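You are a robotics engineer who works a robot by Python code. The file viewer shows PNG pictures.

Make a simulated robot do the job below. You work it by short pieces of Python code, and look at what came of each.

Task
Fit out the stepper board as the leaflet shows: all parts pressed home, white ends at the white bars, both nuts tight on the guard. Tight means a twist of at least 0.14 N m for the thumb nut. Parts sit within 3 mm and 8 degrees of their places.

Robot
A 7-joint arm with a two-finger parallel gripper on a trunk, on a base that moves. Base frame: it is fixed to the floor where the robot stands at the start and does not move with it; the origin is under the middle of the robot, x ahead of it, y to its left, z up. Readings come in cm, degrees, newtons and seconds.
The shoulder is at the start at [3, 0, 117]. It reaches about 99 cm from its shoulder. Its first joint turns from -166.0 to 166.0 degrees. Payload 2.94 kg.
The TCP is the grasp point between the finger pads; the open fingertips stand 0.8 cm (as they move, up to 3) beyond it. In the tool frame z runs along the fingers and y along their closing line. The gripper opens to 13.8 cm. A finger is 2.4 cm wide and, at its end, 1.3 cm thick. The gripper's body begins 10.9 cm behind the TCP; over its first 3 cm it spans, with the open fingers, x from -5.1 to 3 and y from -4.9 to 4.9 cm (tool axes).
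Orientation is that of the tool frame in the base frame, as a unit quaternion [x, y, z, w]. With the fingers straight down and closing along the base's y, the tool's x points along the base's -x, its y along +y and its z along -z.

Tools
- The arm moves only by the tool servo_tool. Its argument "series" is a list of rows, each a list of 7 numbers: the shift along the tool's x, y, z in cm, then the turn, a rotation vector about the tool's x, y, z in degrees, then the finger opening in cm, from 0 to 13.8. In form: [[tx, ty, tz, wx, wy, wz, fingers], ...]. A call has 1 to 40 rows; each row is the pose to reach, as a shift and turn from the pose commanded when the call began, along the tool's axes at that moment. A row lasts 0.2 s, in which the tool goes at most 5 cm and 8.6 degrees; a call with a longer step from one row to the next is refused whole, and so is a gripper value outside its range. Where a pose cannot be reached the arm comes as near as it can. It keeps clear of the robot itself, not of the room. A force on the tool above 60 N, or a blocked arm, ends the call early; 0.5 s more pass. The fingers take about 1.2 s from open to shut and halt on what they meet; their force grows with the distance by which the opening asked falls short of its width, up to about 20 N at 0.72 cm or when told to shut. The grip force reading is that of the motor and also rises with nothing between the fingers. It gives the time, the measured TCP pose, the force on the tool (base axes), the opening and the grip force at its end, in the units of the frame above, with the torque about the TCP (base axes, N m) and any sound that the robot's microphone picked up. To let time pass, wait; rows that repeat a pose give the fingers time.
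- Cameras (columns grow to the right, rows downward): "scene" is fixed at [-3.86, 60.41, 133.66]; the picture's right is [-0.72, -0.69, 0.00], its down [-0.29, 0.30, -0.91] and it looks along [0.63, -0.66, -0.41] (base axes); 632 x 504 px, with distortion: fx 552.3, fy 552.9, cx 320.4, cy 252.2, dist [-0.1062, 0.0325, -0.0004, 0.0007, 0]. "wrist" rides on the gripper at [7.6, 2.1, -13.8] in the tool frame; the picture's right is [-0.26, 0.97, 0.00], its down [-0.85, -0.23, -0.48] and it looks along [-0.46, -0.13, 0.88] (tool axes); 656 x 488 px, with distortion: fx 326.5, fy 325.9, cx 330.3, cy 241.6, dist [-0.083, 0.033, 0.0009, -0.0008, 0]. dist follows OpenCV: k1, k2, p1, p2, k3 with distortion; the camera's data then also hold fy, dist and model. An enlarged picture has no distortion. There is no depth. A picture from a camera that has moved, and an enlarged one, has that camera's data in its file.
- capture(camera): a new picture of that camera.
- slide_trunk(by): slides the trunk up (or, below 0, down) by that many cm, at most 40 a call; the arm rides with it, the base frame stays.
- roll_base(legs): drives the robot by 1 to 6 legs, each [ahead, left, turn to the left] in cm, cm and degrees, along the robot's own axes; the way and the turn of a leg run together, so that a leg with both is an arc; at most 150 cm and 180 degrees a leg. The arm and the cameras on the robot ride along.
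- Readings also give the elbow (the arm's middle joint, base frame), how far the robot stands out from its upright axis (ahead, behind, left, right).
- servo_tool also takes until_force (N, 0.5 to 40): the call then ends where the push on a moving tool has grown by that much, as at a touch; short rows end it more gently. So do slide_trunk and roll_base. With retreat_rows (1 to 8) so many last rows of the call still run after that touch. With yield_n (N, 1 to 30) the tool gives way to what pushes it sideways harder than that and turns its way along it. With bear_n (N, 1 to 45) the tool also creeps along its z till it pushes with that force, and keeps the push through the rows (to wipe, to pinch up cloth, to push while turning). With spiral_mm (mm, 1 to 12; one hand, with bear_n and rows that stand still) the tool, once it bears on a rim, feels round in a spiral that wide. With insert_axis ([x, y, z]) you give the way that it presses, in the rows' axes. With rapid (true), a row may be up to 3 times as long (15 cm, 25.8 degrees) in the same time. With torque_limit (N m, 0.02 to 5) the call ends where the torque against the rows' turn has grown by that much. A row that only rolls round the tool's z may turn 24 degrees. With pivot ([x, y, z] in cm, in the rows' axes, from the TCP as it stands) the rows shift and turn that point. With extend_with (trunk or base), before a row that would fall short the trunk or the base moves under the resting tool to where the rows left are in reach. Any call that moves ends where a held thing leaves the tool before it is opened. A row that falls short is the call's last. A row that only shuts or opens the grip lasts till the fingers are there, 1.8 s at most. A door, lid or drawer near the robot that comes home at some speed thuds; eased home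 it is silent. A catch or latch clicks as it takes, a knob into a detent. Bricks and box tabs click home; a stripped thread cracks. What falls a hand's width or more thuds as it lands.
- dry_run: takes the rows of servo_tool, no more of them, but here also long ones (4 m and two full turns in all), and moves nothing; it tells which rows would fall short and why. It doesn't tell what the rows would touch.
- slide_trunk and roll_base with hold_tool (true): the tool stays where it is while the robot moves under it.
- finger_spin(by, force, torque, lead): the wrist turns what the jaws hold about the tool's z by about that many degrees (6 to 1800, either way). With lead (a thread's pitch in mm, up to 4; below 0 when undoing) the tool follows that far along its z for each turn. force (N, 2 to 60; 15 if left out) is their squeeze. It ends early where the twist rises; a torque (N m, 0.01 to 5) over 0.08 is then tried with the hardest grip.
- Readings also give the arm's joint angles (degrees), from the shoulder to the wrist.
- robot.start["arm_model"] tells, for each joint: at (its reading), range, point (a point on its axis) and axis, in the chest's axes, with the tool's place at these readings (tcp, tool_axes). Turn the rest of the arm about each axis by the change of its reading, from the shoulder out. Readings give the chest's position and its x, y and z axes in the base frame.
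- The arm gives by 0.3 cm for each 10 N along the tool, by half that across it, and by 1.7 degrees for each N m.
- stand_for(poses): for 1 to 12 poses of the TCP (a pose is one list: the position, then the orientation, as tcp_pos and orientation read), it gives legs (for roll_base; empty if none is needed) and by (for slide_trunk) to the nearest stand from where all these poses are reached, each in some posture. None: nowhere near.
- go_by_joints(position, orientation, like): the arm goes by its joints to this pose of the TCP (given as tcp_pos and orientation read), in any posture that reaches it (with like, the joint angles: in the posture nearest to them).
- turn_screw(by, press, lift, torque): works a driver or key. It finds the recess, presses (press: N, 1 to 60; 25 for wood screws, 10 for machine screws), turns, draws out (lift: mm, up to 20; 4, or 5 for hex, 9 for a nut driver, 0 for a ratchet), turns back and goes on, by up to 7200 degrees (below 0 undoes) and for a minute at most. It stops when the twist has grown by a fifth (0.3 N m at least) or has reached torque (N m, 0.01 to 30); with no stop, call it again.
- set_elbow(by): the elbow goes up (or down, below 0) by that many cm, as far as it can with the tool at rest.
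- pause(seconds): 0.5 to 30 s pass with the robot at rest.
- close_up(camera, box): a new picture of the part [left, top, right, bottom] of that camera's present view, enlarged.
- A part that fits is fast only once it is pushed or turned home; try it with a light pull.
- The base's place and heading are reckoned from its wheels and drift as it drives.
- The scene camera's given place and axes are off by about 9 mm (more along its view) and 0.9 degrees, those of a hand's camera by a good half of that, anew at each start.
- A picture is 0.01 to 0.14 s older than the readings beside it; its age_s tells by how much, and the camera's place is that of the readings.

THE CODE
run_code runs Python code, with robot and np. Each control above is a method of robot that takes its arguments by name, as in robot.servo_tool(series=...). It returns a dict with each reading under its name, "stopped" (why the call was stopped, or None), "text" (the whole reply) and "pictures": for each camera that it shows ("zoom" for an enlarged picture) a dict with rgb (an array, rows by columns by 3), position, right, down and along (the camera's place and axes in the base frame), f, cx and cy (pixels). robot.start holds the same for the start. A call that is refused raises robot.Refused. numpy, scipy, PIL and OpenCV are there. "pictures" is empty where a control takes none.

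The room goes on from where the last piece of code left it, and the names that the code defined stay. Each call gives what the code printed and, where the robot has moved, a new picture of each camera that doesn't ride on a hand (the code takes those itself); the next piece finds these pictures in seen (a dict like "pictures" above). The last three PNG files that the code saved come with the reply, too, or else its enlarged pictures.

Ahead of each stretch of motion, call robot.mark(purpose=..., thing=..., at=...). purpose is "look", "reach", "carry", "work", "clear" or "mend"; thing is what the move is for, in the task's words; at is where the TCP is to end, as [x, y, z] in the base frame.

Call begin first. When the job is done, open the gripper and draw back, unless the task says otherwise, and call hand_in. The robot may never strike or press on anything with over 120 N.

Request:
begin()

```text
The code runs in /workdir/runs/start0.
t: 0.0
tcp_pos: [34.43, -31.03, 116.27]
orientation: [0.0, 1.0, 0.0, 0.0]
wrist_force: [0.0, -0.5, -0.2]
ft_torque: [0.0, 0.01, 0.0]
width: 13.82
finger_force: 0.1
joint angles: [66.3, 11.6, 25.2, 98.4, -5.2, 71.1, -39.9]
elbow: [8.6, -9.06, 151.75]
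trunk travel left (down, up): [-39.0, 6.4]
robot x, y, heading: [-0.08, 0.28, -0.1]
stands out: [39.6, 28.3, 28.3, 40.3]
chest position: [-0.02, -0.1, 116.89]
chest axes: [[1.0, 0.0, 0.0], [0.0, 1.0, 0.0], [0.0, 0.0, 1.0]]
at 0 s; pictures: scene
```

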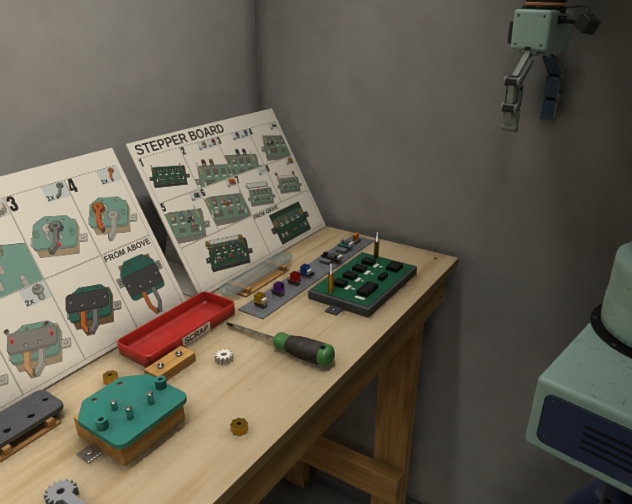

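```python
print(robot.start.keys())
print(robot.start['arm_model'])
from PIL import Image
import cv2
def sv(p,name):
    Image.fromarray(p['rgb']).save(name)
r=robot.close_up(camera='scene',box=[120,100,340,300]); sv(r['pictures']['zoom'],'a.png')
print({k:v for k,v in r['pictures']['zoom'].items() if k!='rgb'}, r['pictures']['zoom']['rgb'].shape)
r=robot.close_up(camera='scene',box=[210,215,430,345]); sv(r['pictures']['zoom'],'b.png')
r=robot.capture(camera='wrist'); sv(r['pictures']['wrist'],'c.png')
print({k:v for k,v in r['pictures']['wrist'].items() if k!='rgb'})
```

```text
dict_keys(['stopped', 'text', 't', 'tcp_pos', 'orientation', 'wrist_force', 'ft_torque', 'width', 'finger_force', 'joint angles', 'elbow', 'trunk travel left (down, up)', 'robot x, y, heading', 'stands out', 'chest position', 'chest axes', 'pictures', 'arm_model'])
{'at': [66.34, 11.59, 25.2, 98.39, -5.18, 71.12, -39.92], 'range': [[-164.0, 164.0], [-84.0, 118.0], [-147.0, 147.0], [2.0, 147.0], [-164.0, 164.0], [-115.0, 115.0], [-172.0, 172.0]], 'point': [[3.0, 0.0, -14.0], [3.0, 0.0, 0.0], [3.87, -1.99, 10.58], [8.45, -8.82, 34.64], [17.23, -16.57, 34.25], [34.51, -31.02, 26.57], [34.51, -31.02, 19.57]], 'axis': [[0.0, 0.0, -1.0], [0.916, 0.4013, 0.0], [0.0807, -0.1841, 0.9796], [0.6614, 0.7451, 0.0856], [0.7259, -0.6073, -0.3228], [0.6417, 0.7669, 0.0001], [0.0008, -0.0005, -1.0]], 'slides': [False, False, False, False, False, False, False], 'tcp': [34.53, -31.03, -0.63], 'tool_axes': [[-1.0, 0.0, -0.0008], [0.0, 1.0, -0.0005], [0.0008, -0.0005, -1.0]]}
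{'position': array([ -3.86,  60.41, 133.66]), 'right': array([-0.7207, -0.6933,  0.    ]), 'down': array([-0.2852,  0.2965, -0.9115]), 'along': array([ 0.6319, -0.6569, -0.4114]), 'f': 1366.6, 'cx': 545.1, 'cy': 384.2, 'age_s': 0.045} (504, 632, 3)
{'position': array([ 26.79, -28.9 , 130.08]), 'right': array([2.619e-01, 9.651e-01, 3.000e-04]), 'down': array([ 0.8486, -0.2305,  0.4763]), 'along': array([ 0.4598, -0.1244, -0.8793]), 'f': 326.5, 'cx': 330.3, 'cy': 241.6, 'fy': 325.9, 'dist': array([-0.083 ,  0.033 ,  0.0009, -0.0008,  0.    ]), 'model': 'radial', 'age_s': 0.045}
at 0 s; pictures: a.png, b.png, c.png
```

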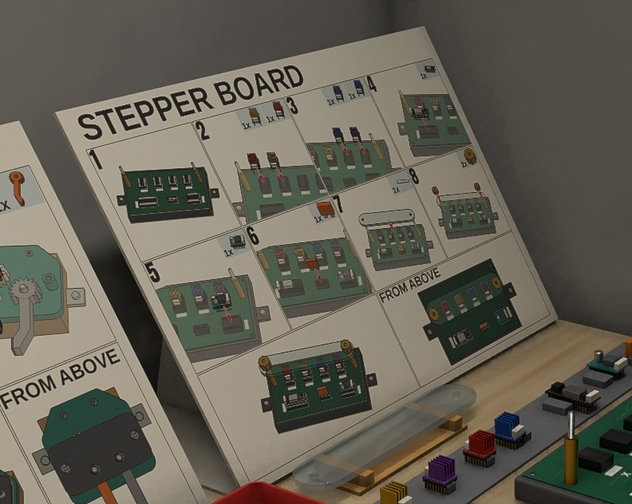

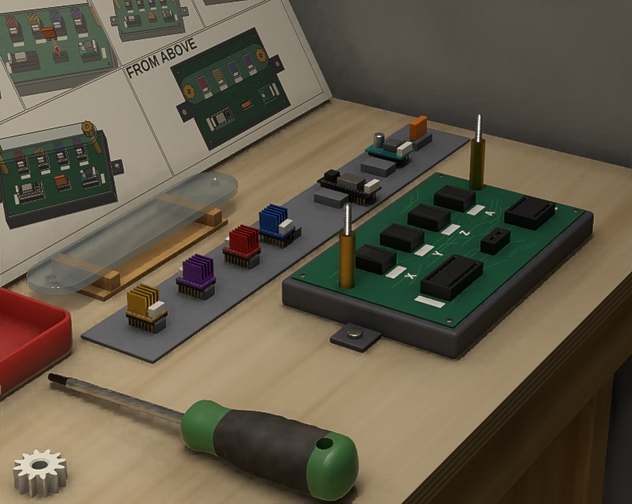

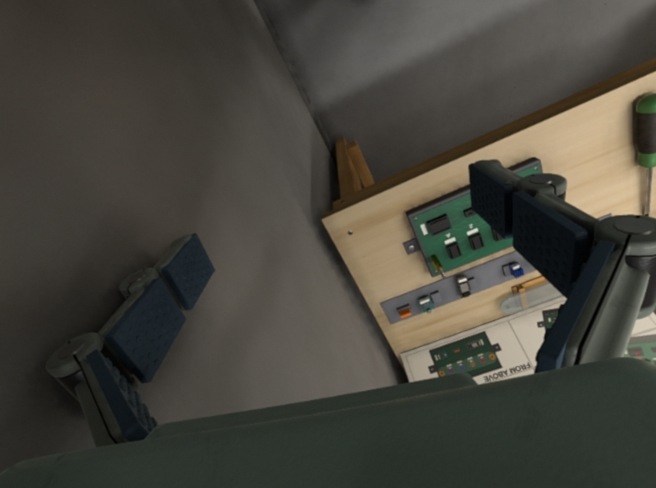

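```python
def zoom(cam,box,name=None,up=1):
    r=robot.close_up(camera=cam,box=box); p=r['pictures']['zoom']
    if name:
        im=Image.fromarray(p['rgb'])
        if up!=1: im=im.resize((int(im.width*up),int(im.height*up)),Image.LANCZOS)
        im.save(name)
    return p
zoom('scene',[145,130,250,214],'a.png',2)
zoom('scene',[215,115,320,199],'b.png',2)
zoom('scene',[155,180,260,264],'c.png',2)
```

```text
at 0 s; pictures: a.png, b.png, c.png
```

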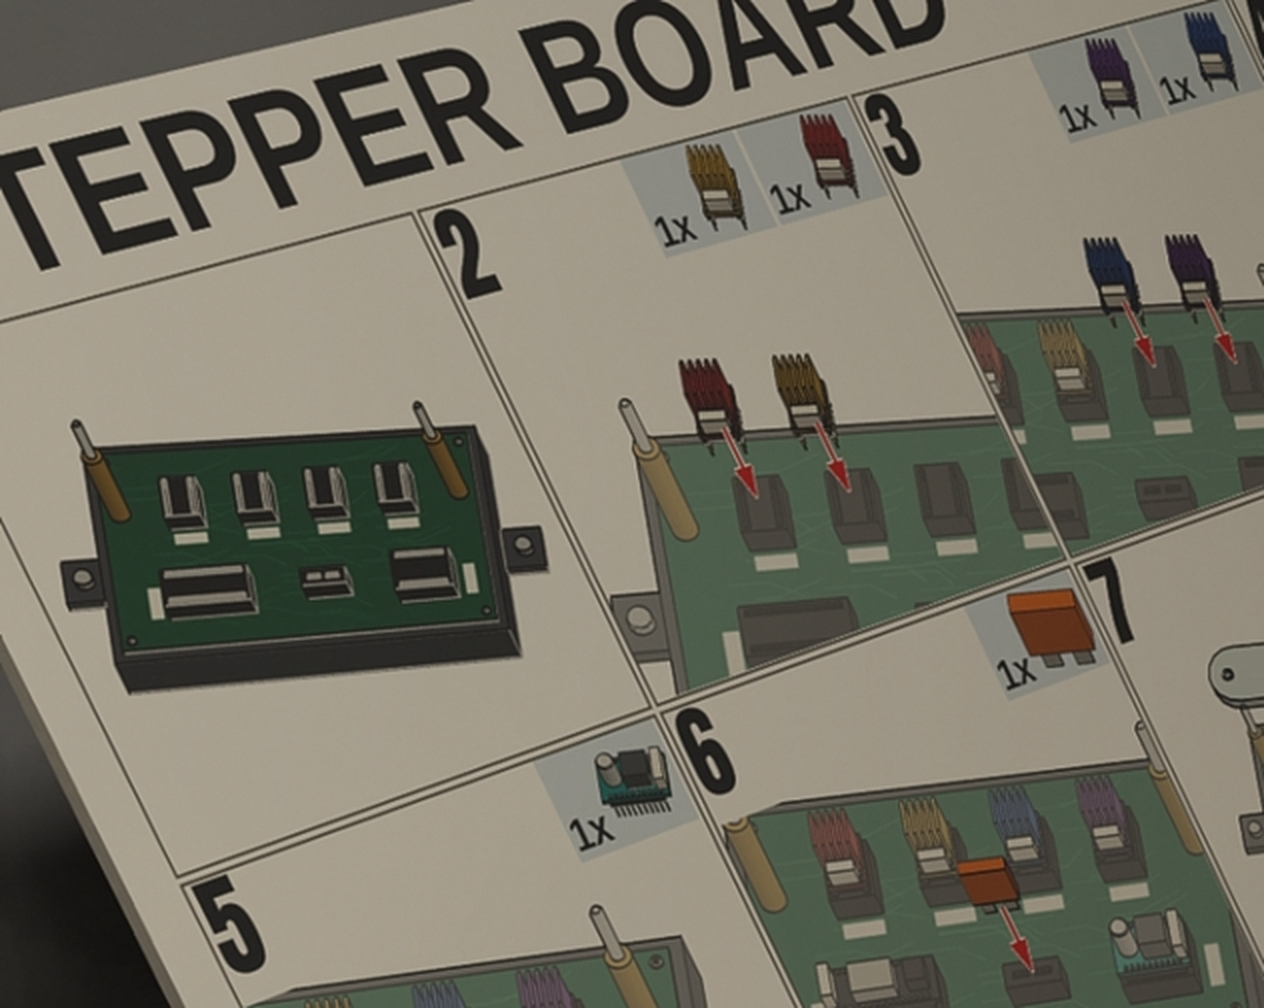

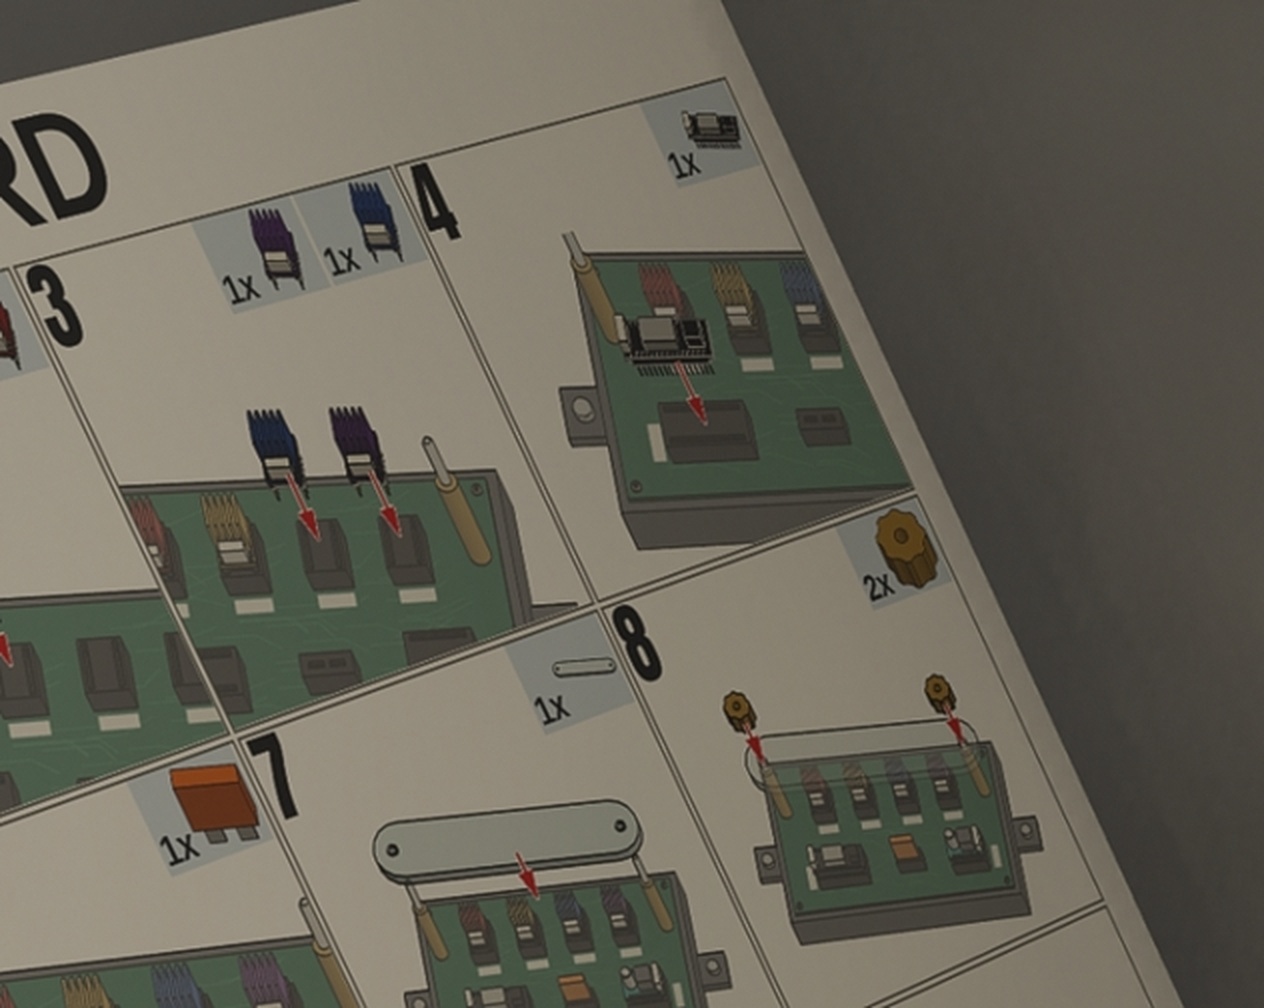

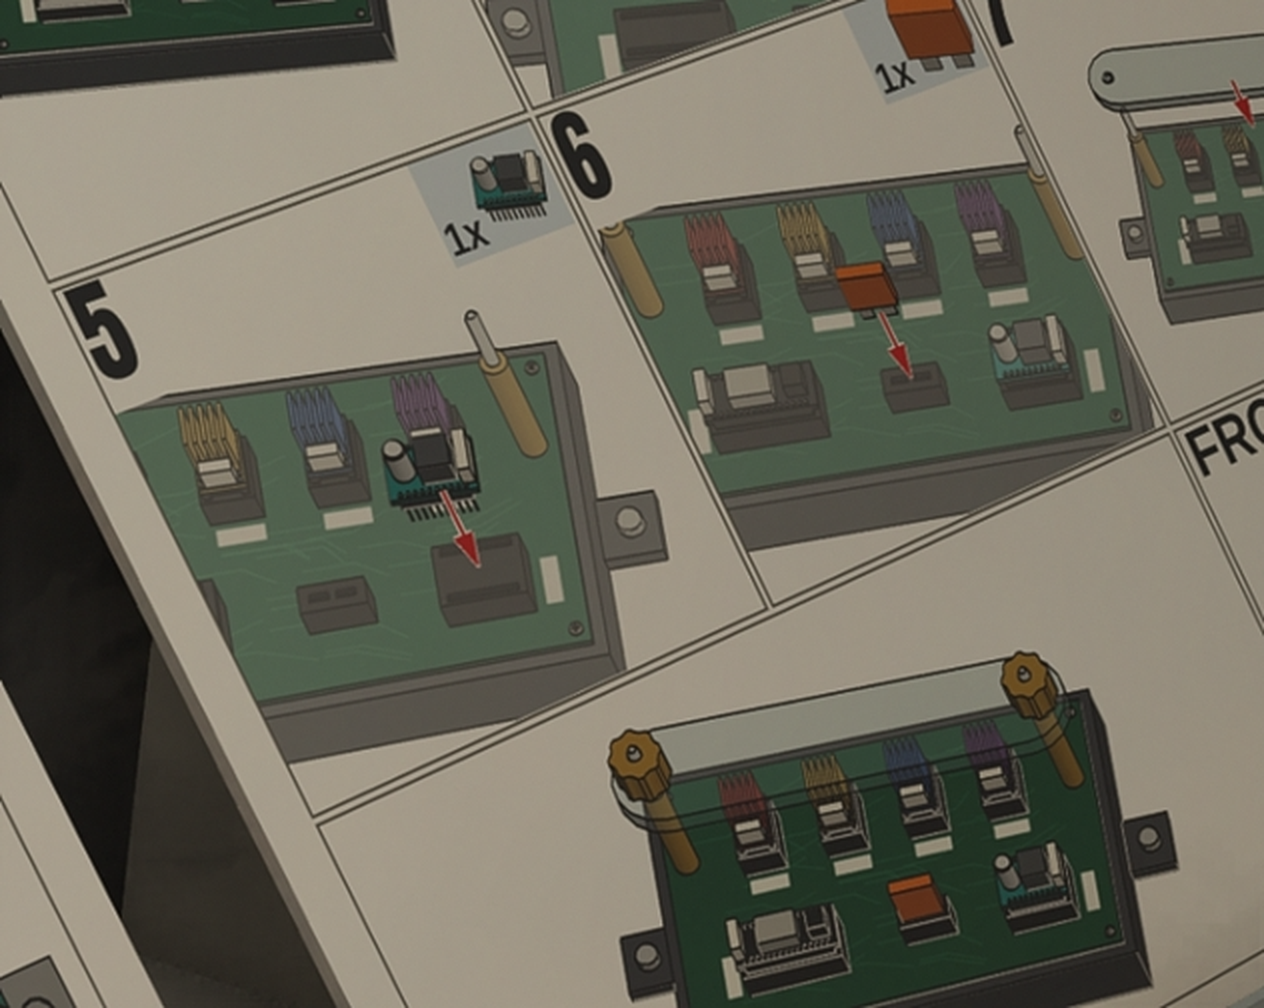

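```python
zoom('scene',[240,185,325,253],'a.png',2)
zoom('scene',[230,250,320,322],'b.png',2)
zoom('scene',[305,220,395,292],'c.png',2)
```

```text
at 0 s; pictures: a.png, b.png, c.png
```

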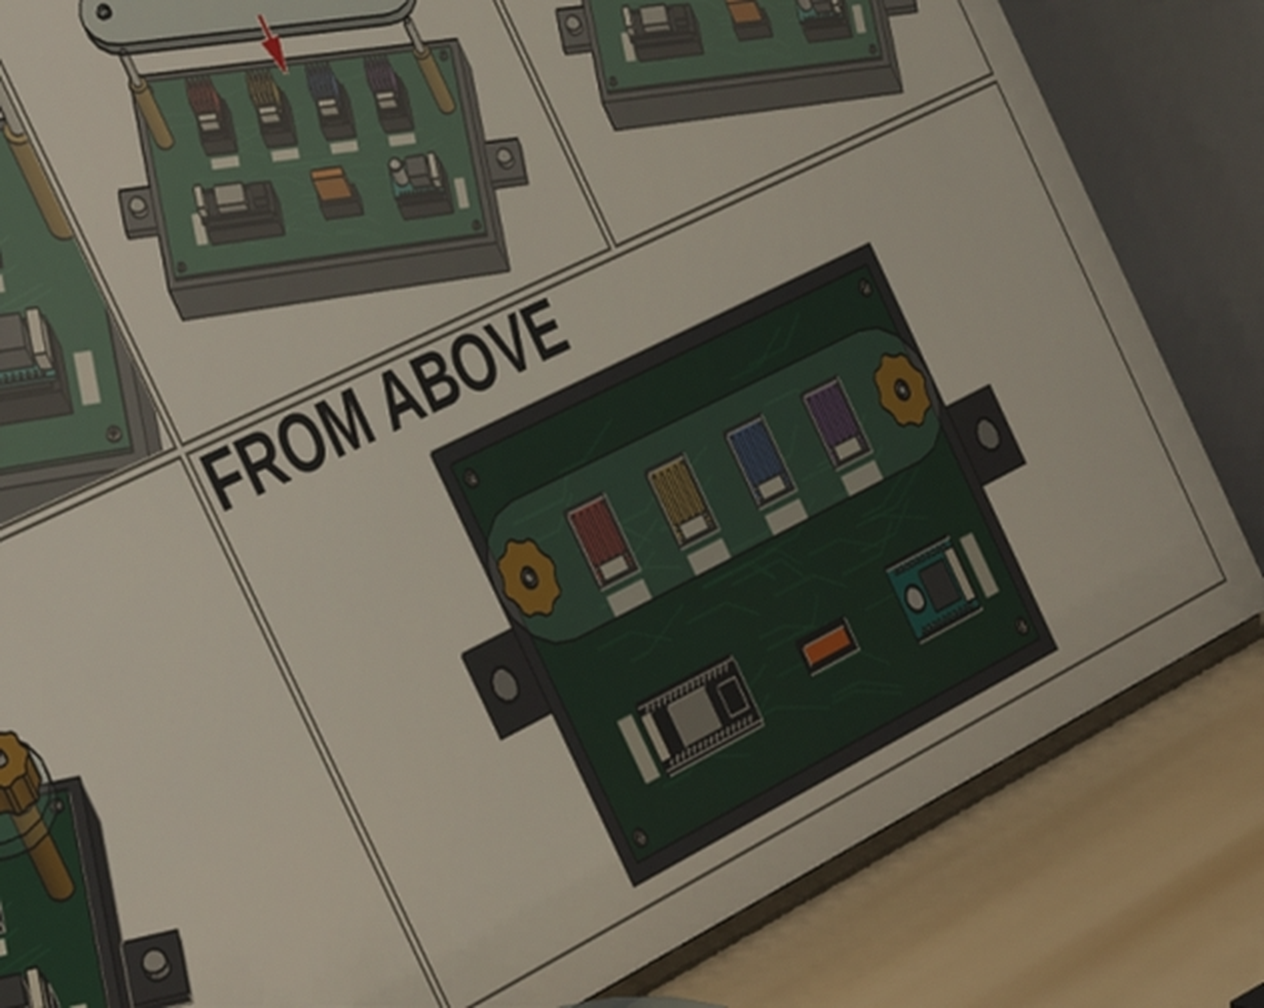

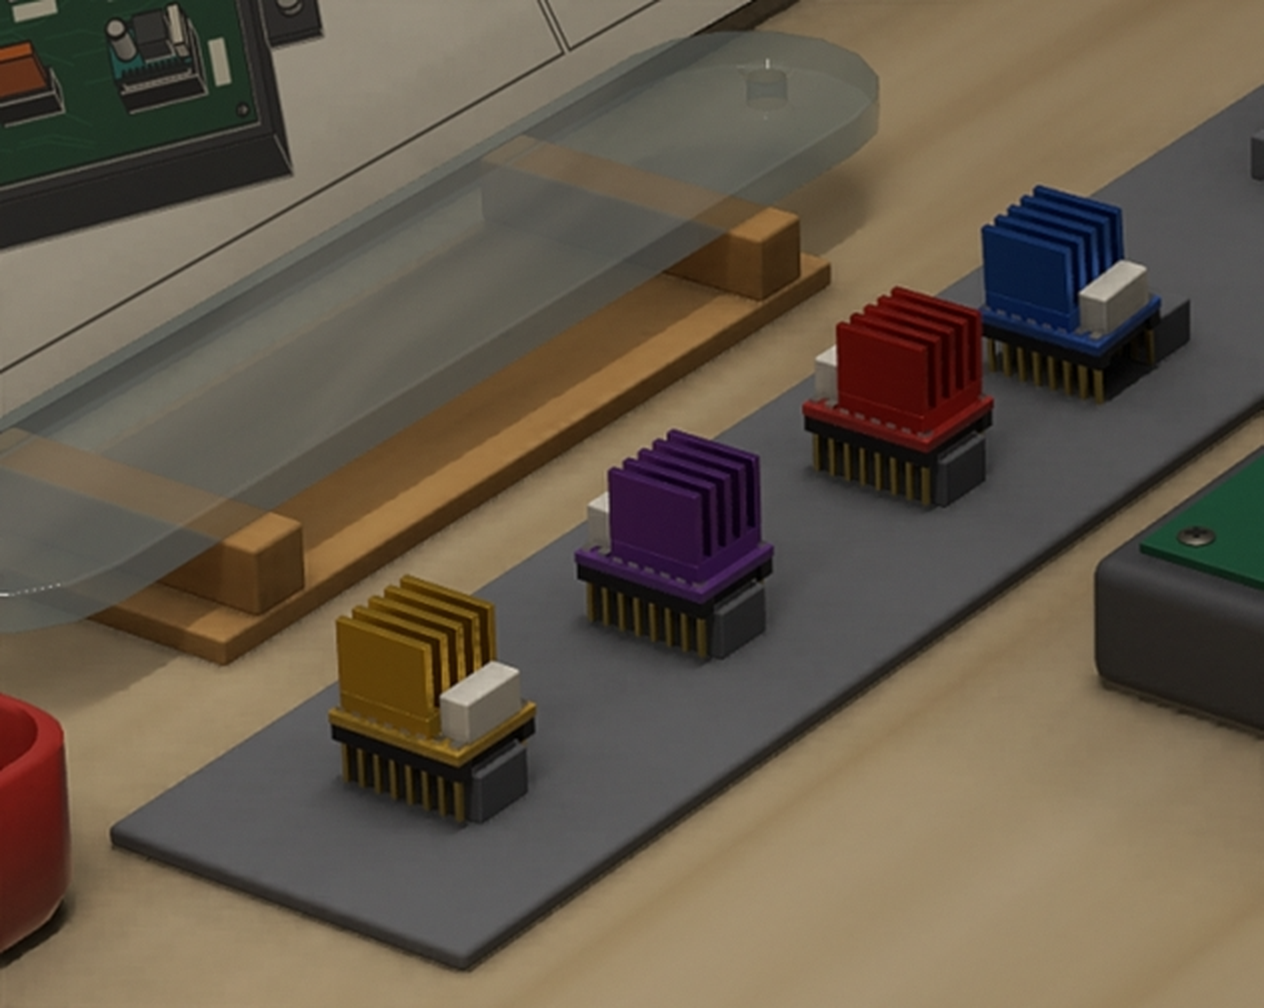

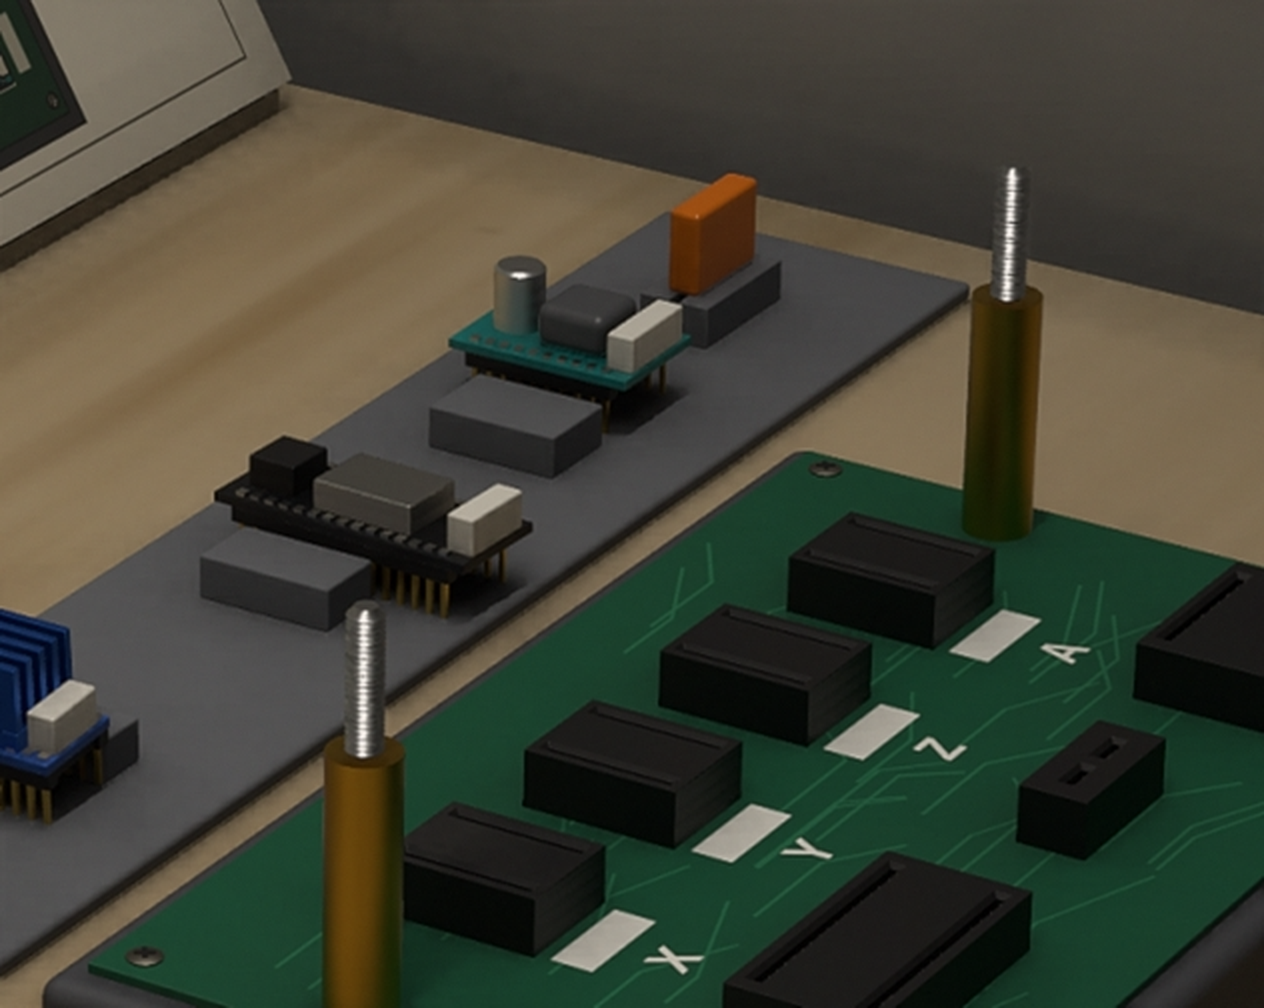

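```python
zoom('scene',[300,225,425,325],'a.png',2)
zoom('scene',[70,300,290,475],'b.png',2)
zoom('wrist',[370,140,570,340],'c.png',2)
```

```text
at 0 s; pictures: a.png, b.png, c.png
```

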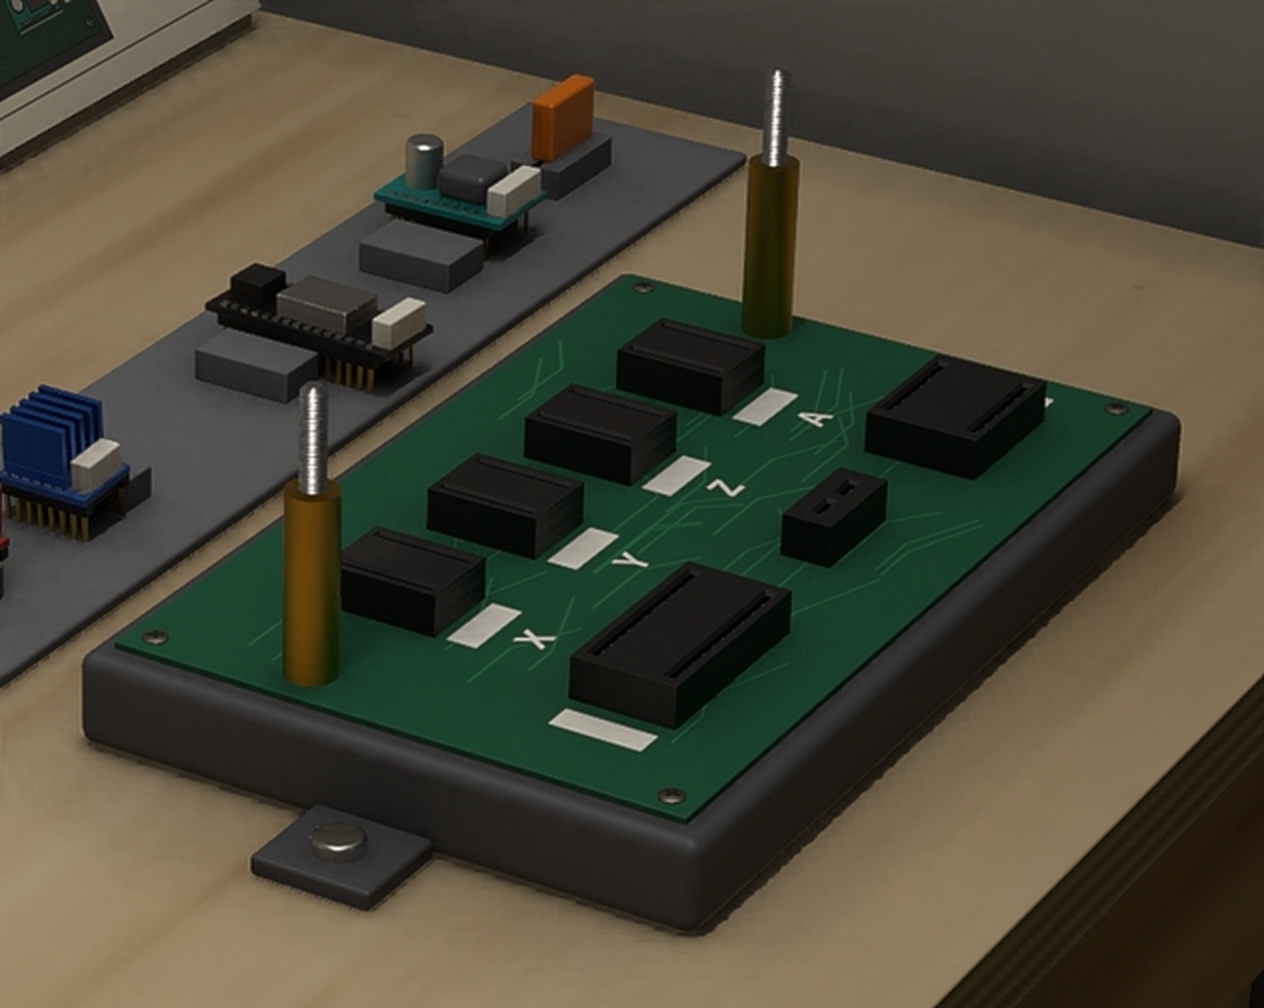

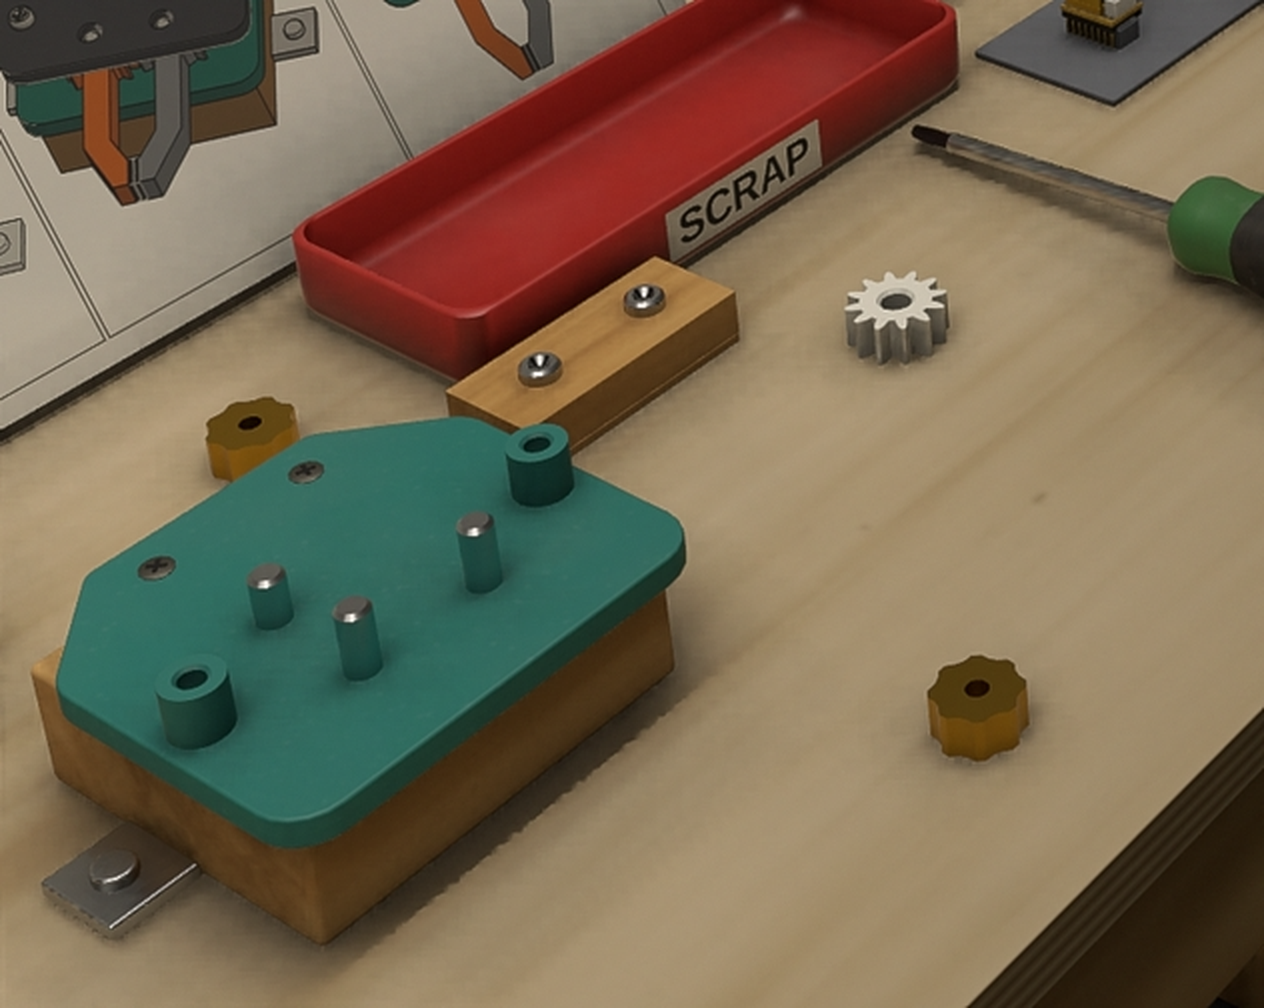

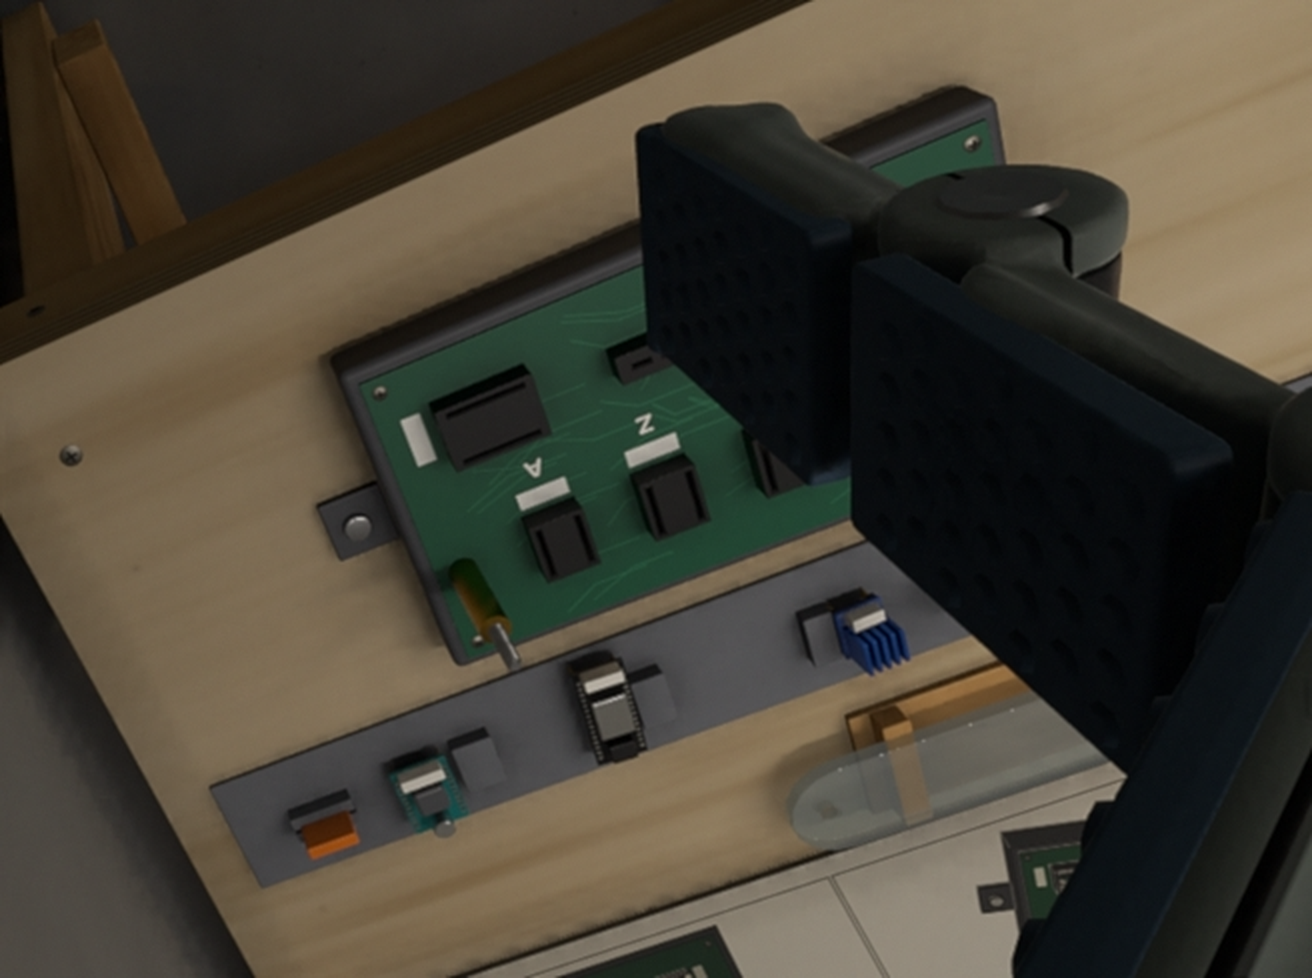

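```python
from scipy.spatial.transform import Rotation as Rot
np.set_printoptions(precision=3,suppress=True)
def ray(p,u,v,up=1):
    u=(u+0.5)/up-0.5; v=(v+0.5)/up-0.5
    fx=p['f']; fy=p.get('fy',fx)
    if p.get('dist') is not None:
        K=np.array([[fx,0,p['cx']],[0,fy,p['cy']],[0,0,1.]])
        x,y=cv2.undistortPoints(np.array([[[u,v]]],float),K,np.array(p['dist'],float))[0,0]
    else: x=(u-p['cx'])/fx; y=(v-p['cy'])/fy
    d=x*np.array(p['right'])+y*np.array(p['down'])+np.array(p['along'])
    return np.array(p['position'],float),d/np.linalg.norm(d)
def tri(rays):
    A=np.zeros((3,3));b=np.zeros(3)
    for o,d in rays:
        M=np.eye(3)-np.outer(d,d);A+=M;b+=M@o
    X=np.linalg.solve(A,b)
    return X,[round(float(np.linalg.norm(np.cross(X-o,d))),3) for o,d in rays]
def onz(r,z):
    o,d=r; return o+d*(z-o[2])/d[2]
S1=zoom('scene',[300,225,425,325]); W0=zoom('wrist',[370,140,570,340]); S2=zoom('scene',[70,300,290,475]); S3=zoom('scene',[230,250,320,322]); S4=zoom('scene',[305,220,395,292])
for n,a,b in [('Afront',(1116,408),(380,392)),('Xfront',(672,796),(972,144)),('Aback',(643,287),(477,640)),('postA',(779,72),(513,660)),('barA',(765,407),(542,494)),('barZ',(676,475),(652,450))]:
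    print(n,tri([ray(S1,*a,2),ray(W0,*b,2)]))
```

```text
Afront (array([ 49.89 , -21.688,  86.809]), [0.758, 0.758])
Xfront (array([46.502, -4.061, 86.787]), [0.722, 0.722])
Aback (array([ 60.216, -19.755,  86.653]), [0.777, 0.777])
postA (array([ 57.121, -19.901,  92.172]), [0.789, 0.789])
barA (array([ 54.944, -17.096,  86.696]), [0.732, 0.732])
barZ (array([ 54.239, -13.543,  86.726]), [0.743, 0.743])
at 0 s; pictures: 016_zoom.png, 017_zoom.png, 018_zoom.png
```

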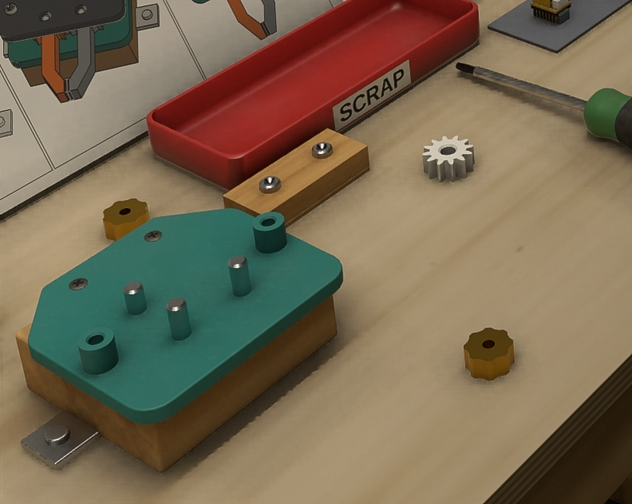

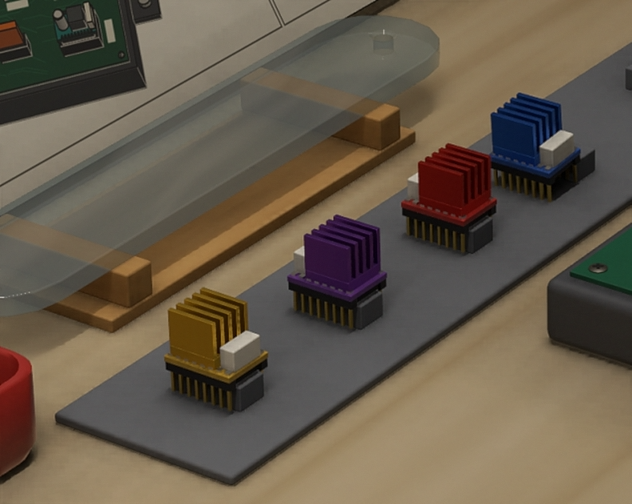

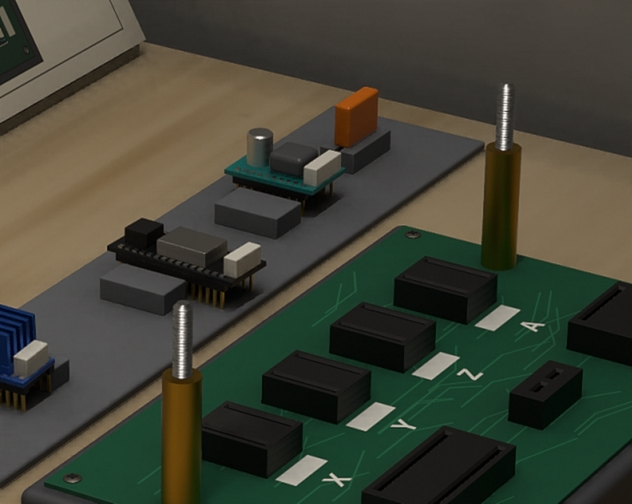

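```python
G0=zoom('scene',[450,0,626,140],'a.png',2)
WF0=robot.capture(camera='wrist')['pictures']['wrist']
SF0=robot.capture(camera='scene')['pictures']['scene']
off=np.array([46.502,-4.061,86.787])-onz(ray(S1,672,796,2),86.787); print(off)
print(np.array([60.216,-19.755,86.653])-onz(ray(S1,643,287,2),86.653))
for n,p,uv,z in [('yellow',S3,(415,615),87.5),('purple',S3,(685,468),87.5),('red',S3,(908,323),87.5),('blue',S3,(1052,223),87.5),('sockX',S1,(405,568),87.6),('sockY',S1,(505,487),87.6),('sockZ',S1,(600,415),87.6),('sockA',S1,(690,348),87.6),('postX',S1,(311,672),86.7),('postA',S1,(767,328),86.7),('nut1',S2,(977,687),86.3),('nut2',S2,(250,422),86.3),('guardhole',S3,(767,75),86.8),('leafletBR',SF0,(326,227),85),('leafletBL',SF0,(200,295),85),('benchcorner',SF0,(459,257),85),('benchedge',SF0,(215,500),85)]:
    print(n,onz(ray(p,*uv,2 if p is not SF0 else 1),z)+off)
print(robot.start['text'])
```

```text
[-0.993  0.312  0.   ]
[-1.243  0.622  0.   ]
yellow [61.457  7.147 87.5  ]
purple [61.973  2.148 87.5  ]
red [62.94  -2.761 87.5  ]
blue [63.749 -6.278 87.5  ]
sockX [54.373 -6.003 87.6  ]
sockY [55.228 -9.728 87.6  ]
sockZ [ 55.948 -13.312  87.6  ]
sockA [ 56.631 -16.849  87.6  ]
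postX [54.043 -3.164 86.7  ]
postA [ 57.32  -20.177  86.7  ]
nut1 [39.365 29.43  86.3  ]
nut2 [60.245 36.159 86.3  ]
guardhole [71.332 -7.909 86.8  ]
leafletBR [ 79.034 -28.407  85.   ]
leafletBL [72.592 12.131 85.   ]
benchcorner [ 47.061 -35.505  85.   ]
benchedge [32.759 38.183 85.   ]
t: 0.0
tcp_pos: [34.43, -31.03, 116.27]
orientation: [0.0, 1.0, 0.0, 0.0]
wrist_force: [0.0, -0.5, -0.2]
ft_torque: [0.0, 0.01, 0.0]
width: 13.82
finger_force: 0.1
joint angles: [66.3, 11.6, 25.2, 98.4, -5.2, 71.1, -39.9]
elbow: [8.6, -9.06, 151.75]
trunk travel left (down, up): [-39.0, 6.4]
robot x, y, heading: [-0.08, 0.28, -0.1]
stands out: [39.6, 28.3, 28.3, 40.3]
chest position: [-0.02, -0.1, 116.89]
chest axes: [[1.0, 0.0, 0.0], [0.0, 1.0, 0.0], [0.0, 0.0, 1.0]]
at 0 s; pictures: a.png
```

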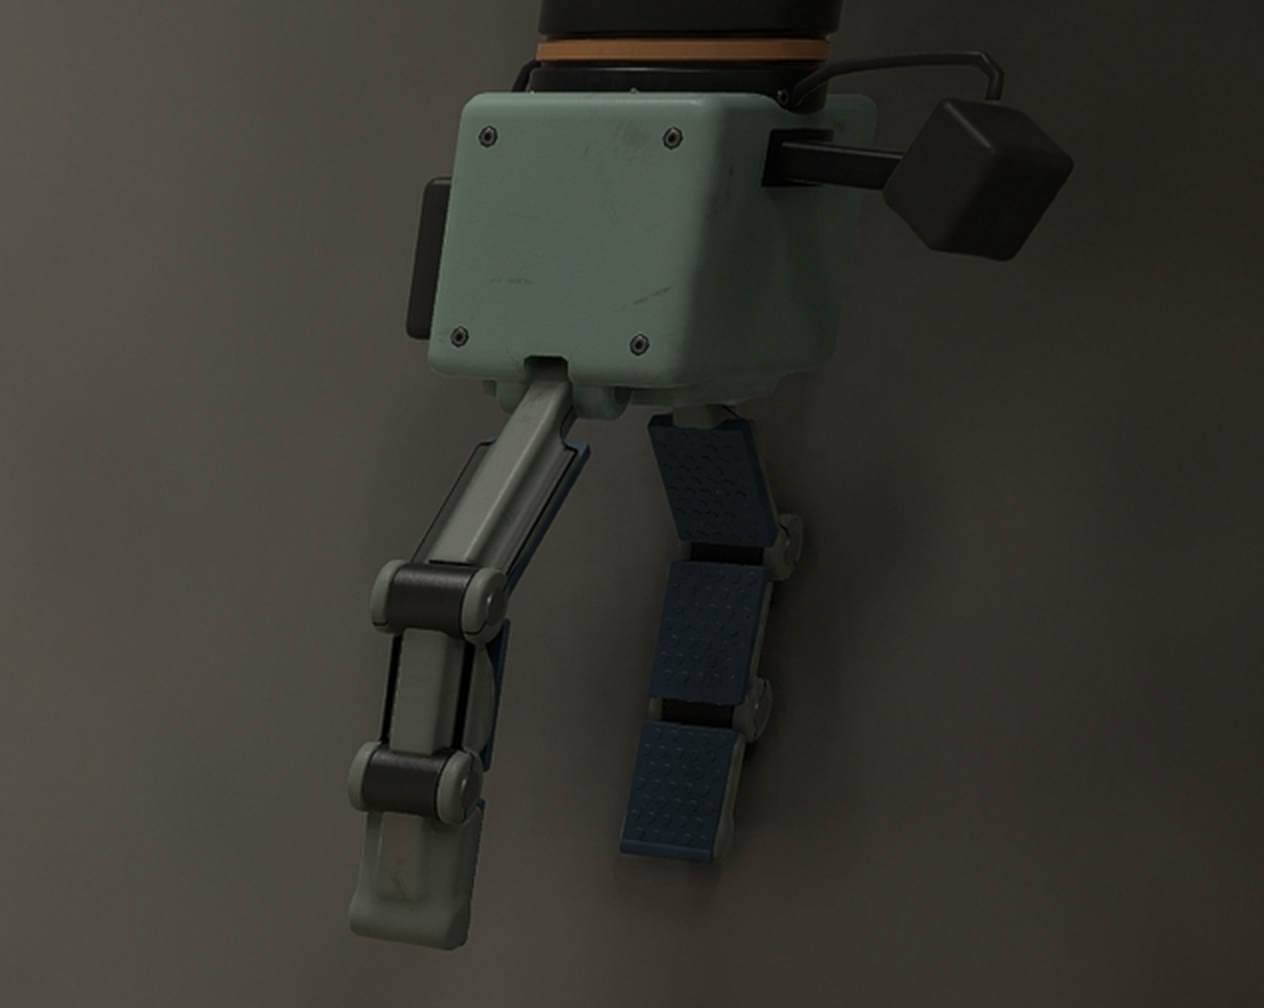

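```python
R0=np.diag([-1.,1,-1])
def Rz(a): return Rot.from_euler('z',a,degrees=True).as_matrix()
def Ryaw(a): return Rz(a)@R0
ST={'p':np.array(robot.start['tcp_pos'],float),'yaw':0.0,'w':13.8,'last':robot.start}
LOG=[]
def brief(r):
    R=Rot.from_quat(r['orientation']).as_matrix()
    yaw=np.degrees(np.arctan2(-R[1,0],-R[0,0]))
    print('t',r['t'],'tcp',r['tcp_pos'],'yaw %.2f'%yaw,'zax',R[:,2].round(4),'F',r['wrist_force'],'T',r['ft_torque'],'w',r['width'],'ff',r['finger_force'],'stop',r['stopped'])
    print('   cmd',ST['p'],round(ST['yaw'],2),'j',r['joint angles'],'chest',r['chest position'], {k:v for k,v in r.items() if k not in robot.start.keys()})
def rows_from(poses):
    Rc=Ryaw(ST['yaw']); rows=[]
    for p,yaw,w in poses:
        t=Rc.T@(np.array(p)-ST['p'])
        rows.append([float(t[0]),float(t[1]),float(t[2]),0.,0.,float(-(yaw-ST['yaw'])),float(w)])
    return rows
def plan(wps,vmax=3.5,wmax=7.5,rnd=2.0,nmin=2):
    # wps: list of (pos,yaw,width); rounded polyline with eased speed
    P=[np.r_[ST['p'],ST['yaw'],ST['w']]]+[np.r_[np.array(p,float),y,w] for p,y,w in wps]
    pts=[P[0]]
    for i in range(1,len(P)-1):
        a,b,c=P[i-1],P[i],P[i+1]
        la=np.linalg.norm((b-a)[:3]); lc=np.linalg.norm((c-b)[:3])
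        s=b+(a-b)*min(0.5,rnd/max(la,1e-6)); e=b+(c-b)*min(0.5,rnd/max(lc,1e-6))
        for t in np.linspace(0,1,12): pts.append((1-t)**2*s+2*t*(1-t)*b+t*t*e)
    pts.append(P[-1]); pts=np.array(pts)
    d=np.diff(pts,axis=0)
    c=np.maximum(np.maximum(np.linalg.norm(d[:,:3],axis=1)/vmax,np.abs(d[:,3])/wmax),1e-9)
    s=np.r_[0,np.cumsum(c)]; L=s[-1]
    n=max(nmin,int(np.ceil(L+2))) if L>1 else nmin
    v=np.minimum(1,np.minimum(np.arange(n)+1,n-np.arange(n))/3.); 
    while v.sum()<L: 
        n+=1; v=np.minimum(1,np.minimum(np.arange(n)+1,n-np.arange(n))/3.)
    ss=np.cumsum(v)/v.sum()*L
    out=np.stack([np.interp(ss,s,pts[:,k]) for k in range(5)],1)
    return [(o[:3],o[3],o[4]) for o in out]
def run(poses,quiet=False,**kw):
    r=robot.servo_tool(series=rows_from(poses),**kw)
    ST['p']=np.array(poses[-1][0],float); ST['yaw']=float(poses[-1][1]); ST['w']=float(poses[-1][2]); ST['last']=r
    LOG.append((ST['p'].copy(),ST['yaw'],{k:v for k,v in r.items() if k!='pictures'}))
    if not quiet: brief(r)
    return r
def go(wps,vmax=3.5,wmax=7.5,rnd=2.0,nmin=2,**kw):
    return run(plan(wps,vmax,wmax,rnd,nmin),**kw)
ps=[((61.5,7.1,97),-79,3),((61.5,7.1,90),-79,3),((55,-9.7,91),-79,3),((63,-2.7,90),-79,3),((60,-4,98),10,3),((54.4,-6,91),101,3),((63.7,-6.3,90),101,3),((56,-13,91),101,3),((62,2,90),101,3),((60,-7,98),10,3),((56.6,-17,91),-79,3)]
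print(robot.dry_run(series=rows_from(ps))['text'])
```

```text
every row is in reach
at 0 s; pictures: scene
```

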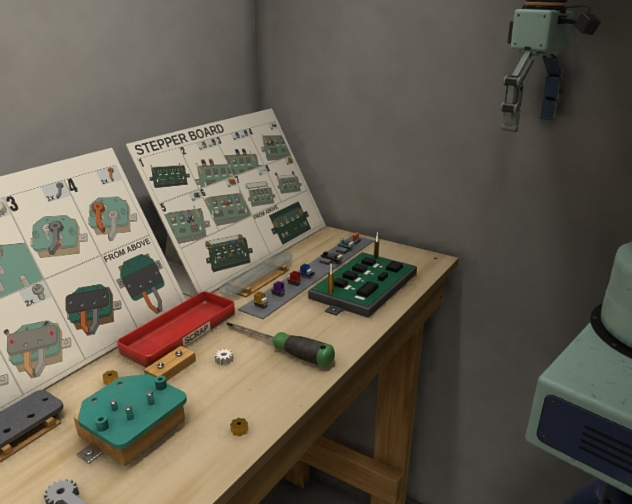

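```python
robot.mark(purpose='reach',thing='yellow driver',at=[61.5,7.1,90])
r=go([((49.0,-10.5,106.0),-42,11.0)],vmax=4.0)
V={}
def snap(name,cam='wrist'):
    p=robot.capture(camera=cam)['pictures'][cam]
    p['tcp']=np.array(ST['last']['tcp_pos']); p['q']=np.array(ST['last']['orientation']); p['cmd']=(ST['p'].copy(),ST['yaw']); p['cam']=cam
    V[name]=p; return p
def zm(name,cam,box,file=None,up=2,gain=None):
    p=robot.close_up(camera=cam,box=[int(round(b)) for b in box])['pictures']['zoom']
    p['tcp']=np.array(ST['last']['tcp_pos']); p['q']=np.array(ST['last']['orientation']); p['cmd']=(ST['p'].copy(),ST['yaw']); p['cam']=cam
    V[name]=p
    if file: show(p,file,up,gain)
    return p
def show(p,file,up=2,gain=None):
    a=p['rgb']
    if gain: a=(255*(a/255.)**gain).astype(np.uint8)
    im=Image.fromarray(a); im=im.resize((int(im.width*up),int(im.height*up)),Image.LANCZOS); im.save(file)
for n,p,c in [('S1',S1,'scene'),('S2',S2,'scene'),('S3',S3,'scene'),('S4',S4,'scene'),('G0',G0,'scene'),('SF0',SF0,'scene'),('W0',W0,'wrist'),('WF0',WF0,'wrist')]:
    p['tcp']=np.array(robot.start['tcp_pos']); p['q']=np.array(robot.start['orientation']); p['cmd']=(p['tcp'].copy(),0.); p['cam']=c; V[n]=p
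show(snap('WF1'),'a.png')
print(r['text'])
```

```text
t 2.3 tcp [49.09, -10.59, 106.06] yaw -41.94 zax [-0.001 -0.002 -1.   ] F [0.2, -0.2, 0.5] T [0.0, 0.0, -0.02] w 11.13 ff 0.1 stop None
   cmd [ 49.  -10.5 106. ] -42.0 j [32.7, 22.6, 24.9, 101.8, -11.2, 58.0, 38.4] chest [-0.03, -0.11, 116.89] {"joints allow a turn about the tool's z of": [150.0, -250.0]}
t: 2.3
tcp_pos: [49.09, -10.59, 106.06]
orientation: [0.358, 0.934, -0.001, 0.0]
wrist_force: [0.2, -0.2, 0.5]
ft_torque: [0.0, 0.0, -0.02]
width: 11.13
finger_force: 0.1
joint angles: [32.7, 22.6, 24.9, 101.8, -11.2, 58.0, 38.4]
elbow: [17.88, -7.88, 148.84]
joints allow a turn about the tool's z of: [150.0, -250.0]
trunk travel left (down, up): [-39.0, 6.4]
robot x, y, heading: [-0.08, 0.28, -0.1]
stands out: [55.0, 28.3, 28.3, 28.3]
chest position: [-0.03, -0.11, 116.89]
chest axes: [[1.0, 0.0, 0.0001], [0.0, 1.0, 0.0001], [-0.0001, -0.0001, 1.0]]
at 2 s; pictures: scene, a.png
```

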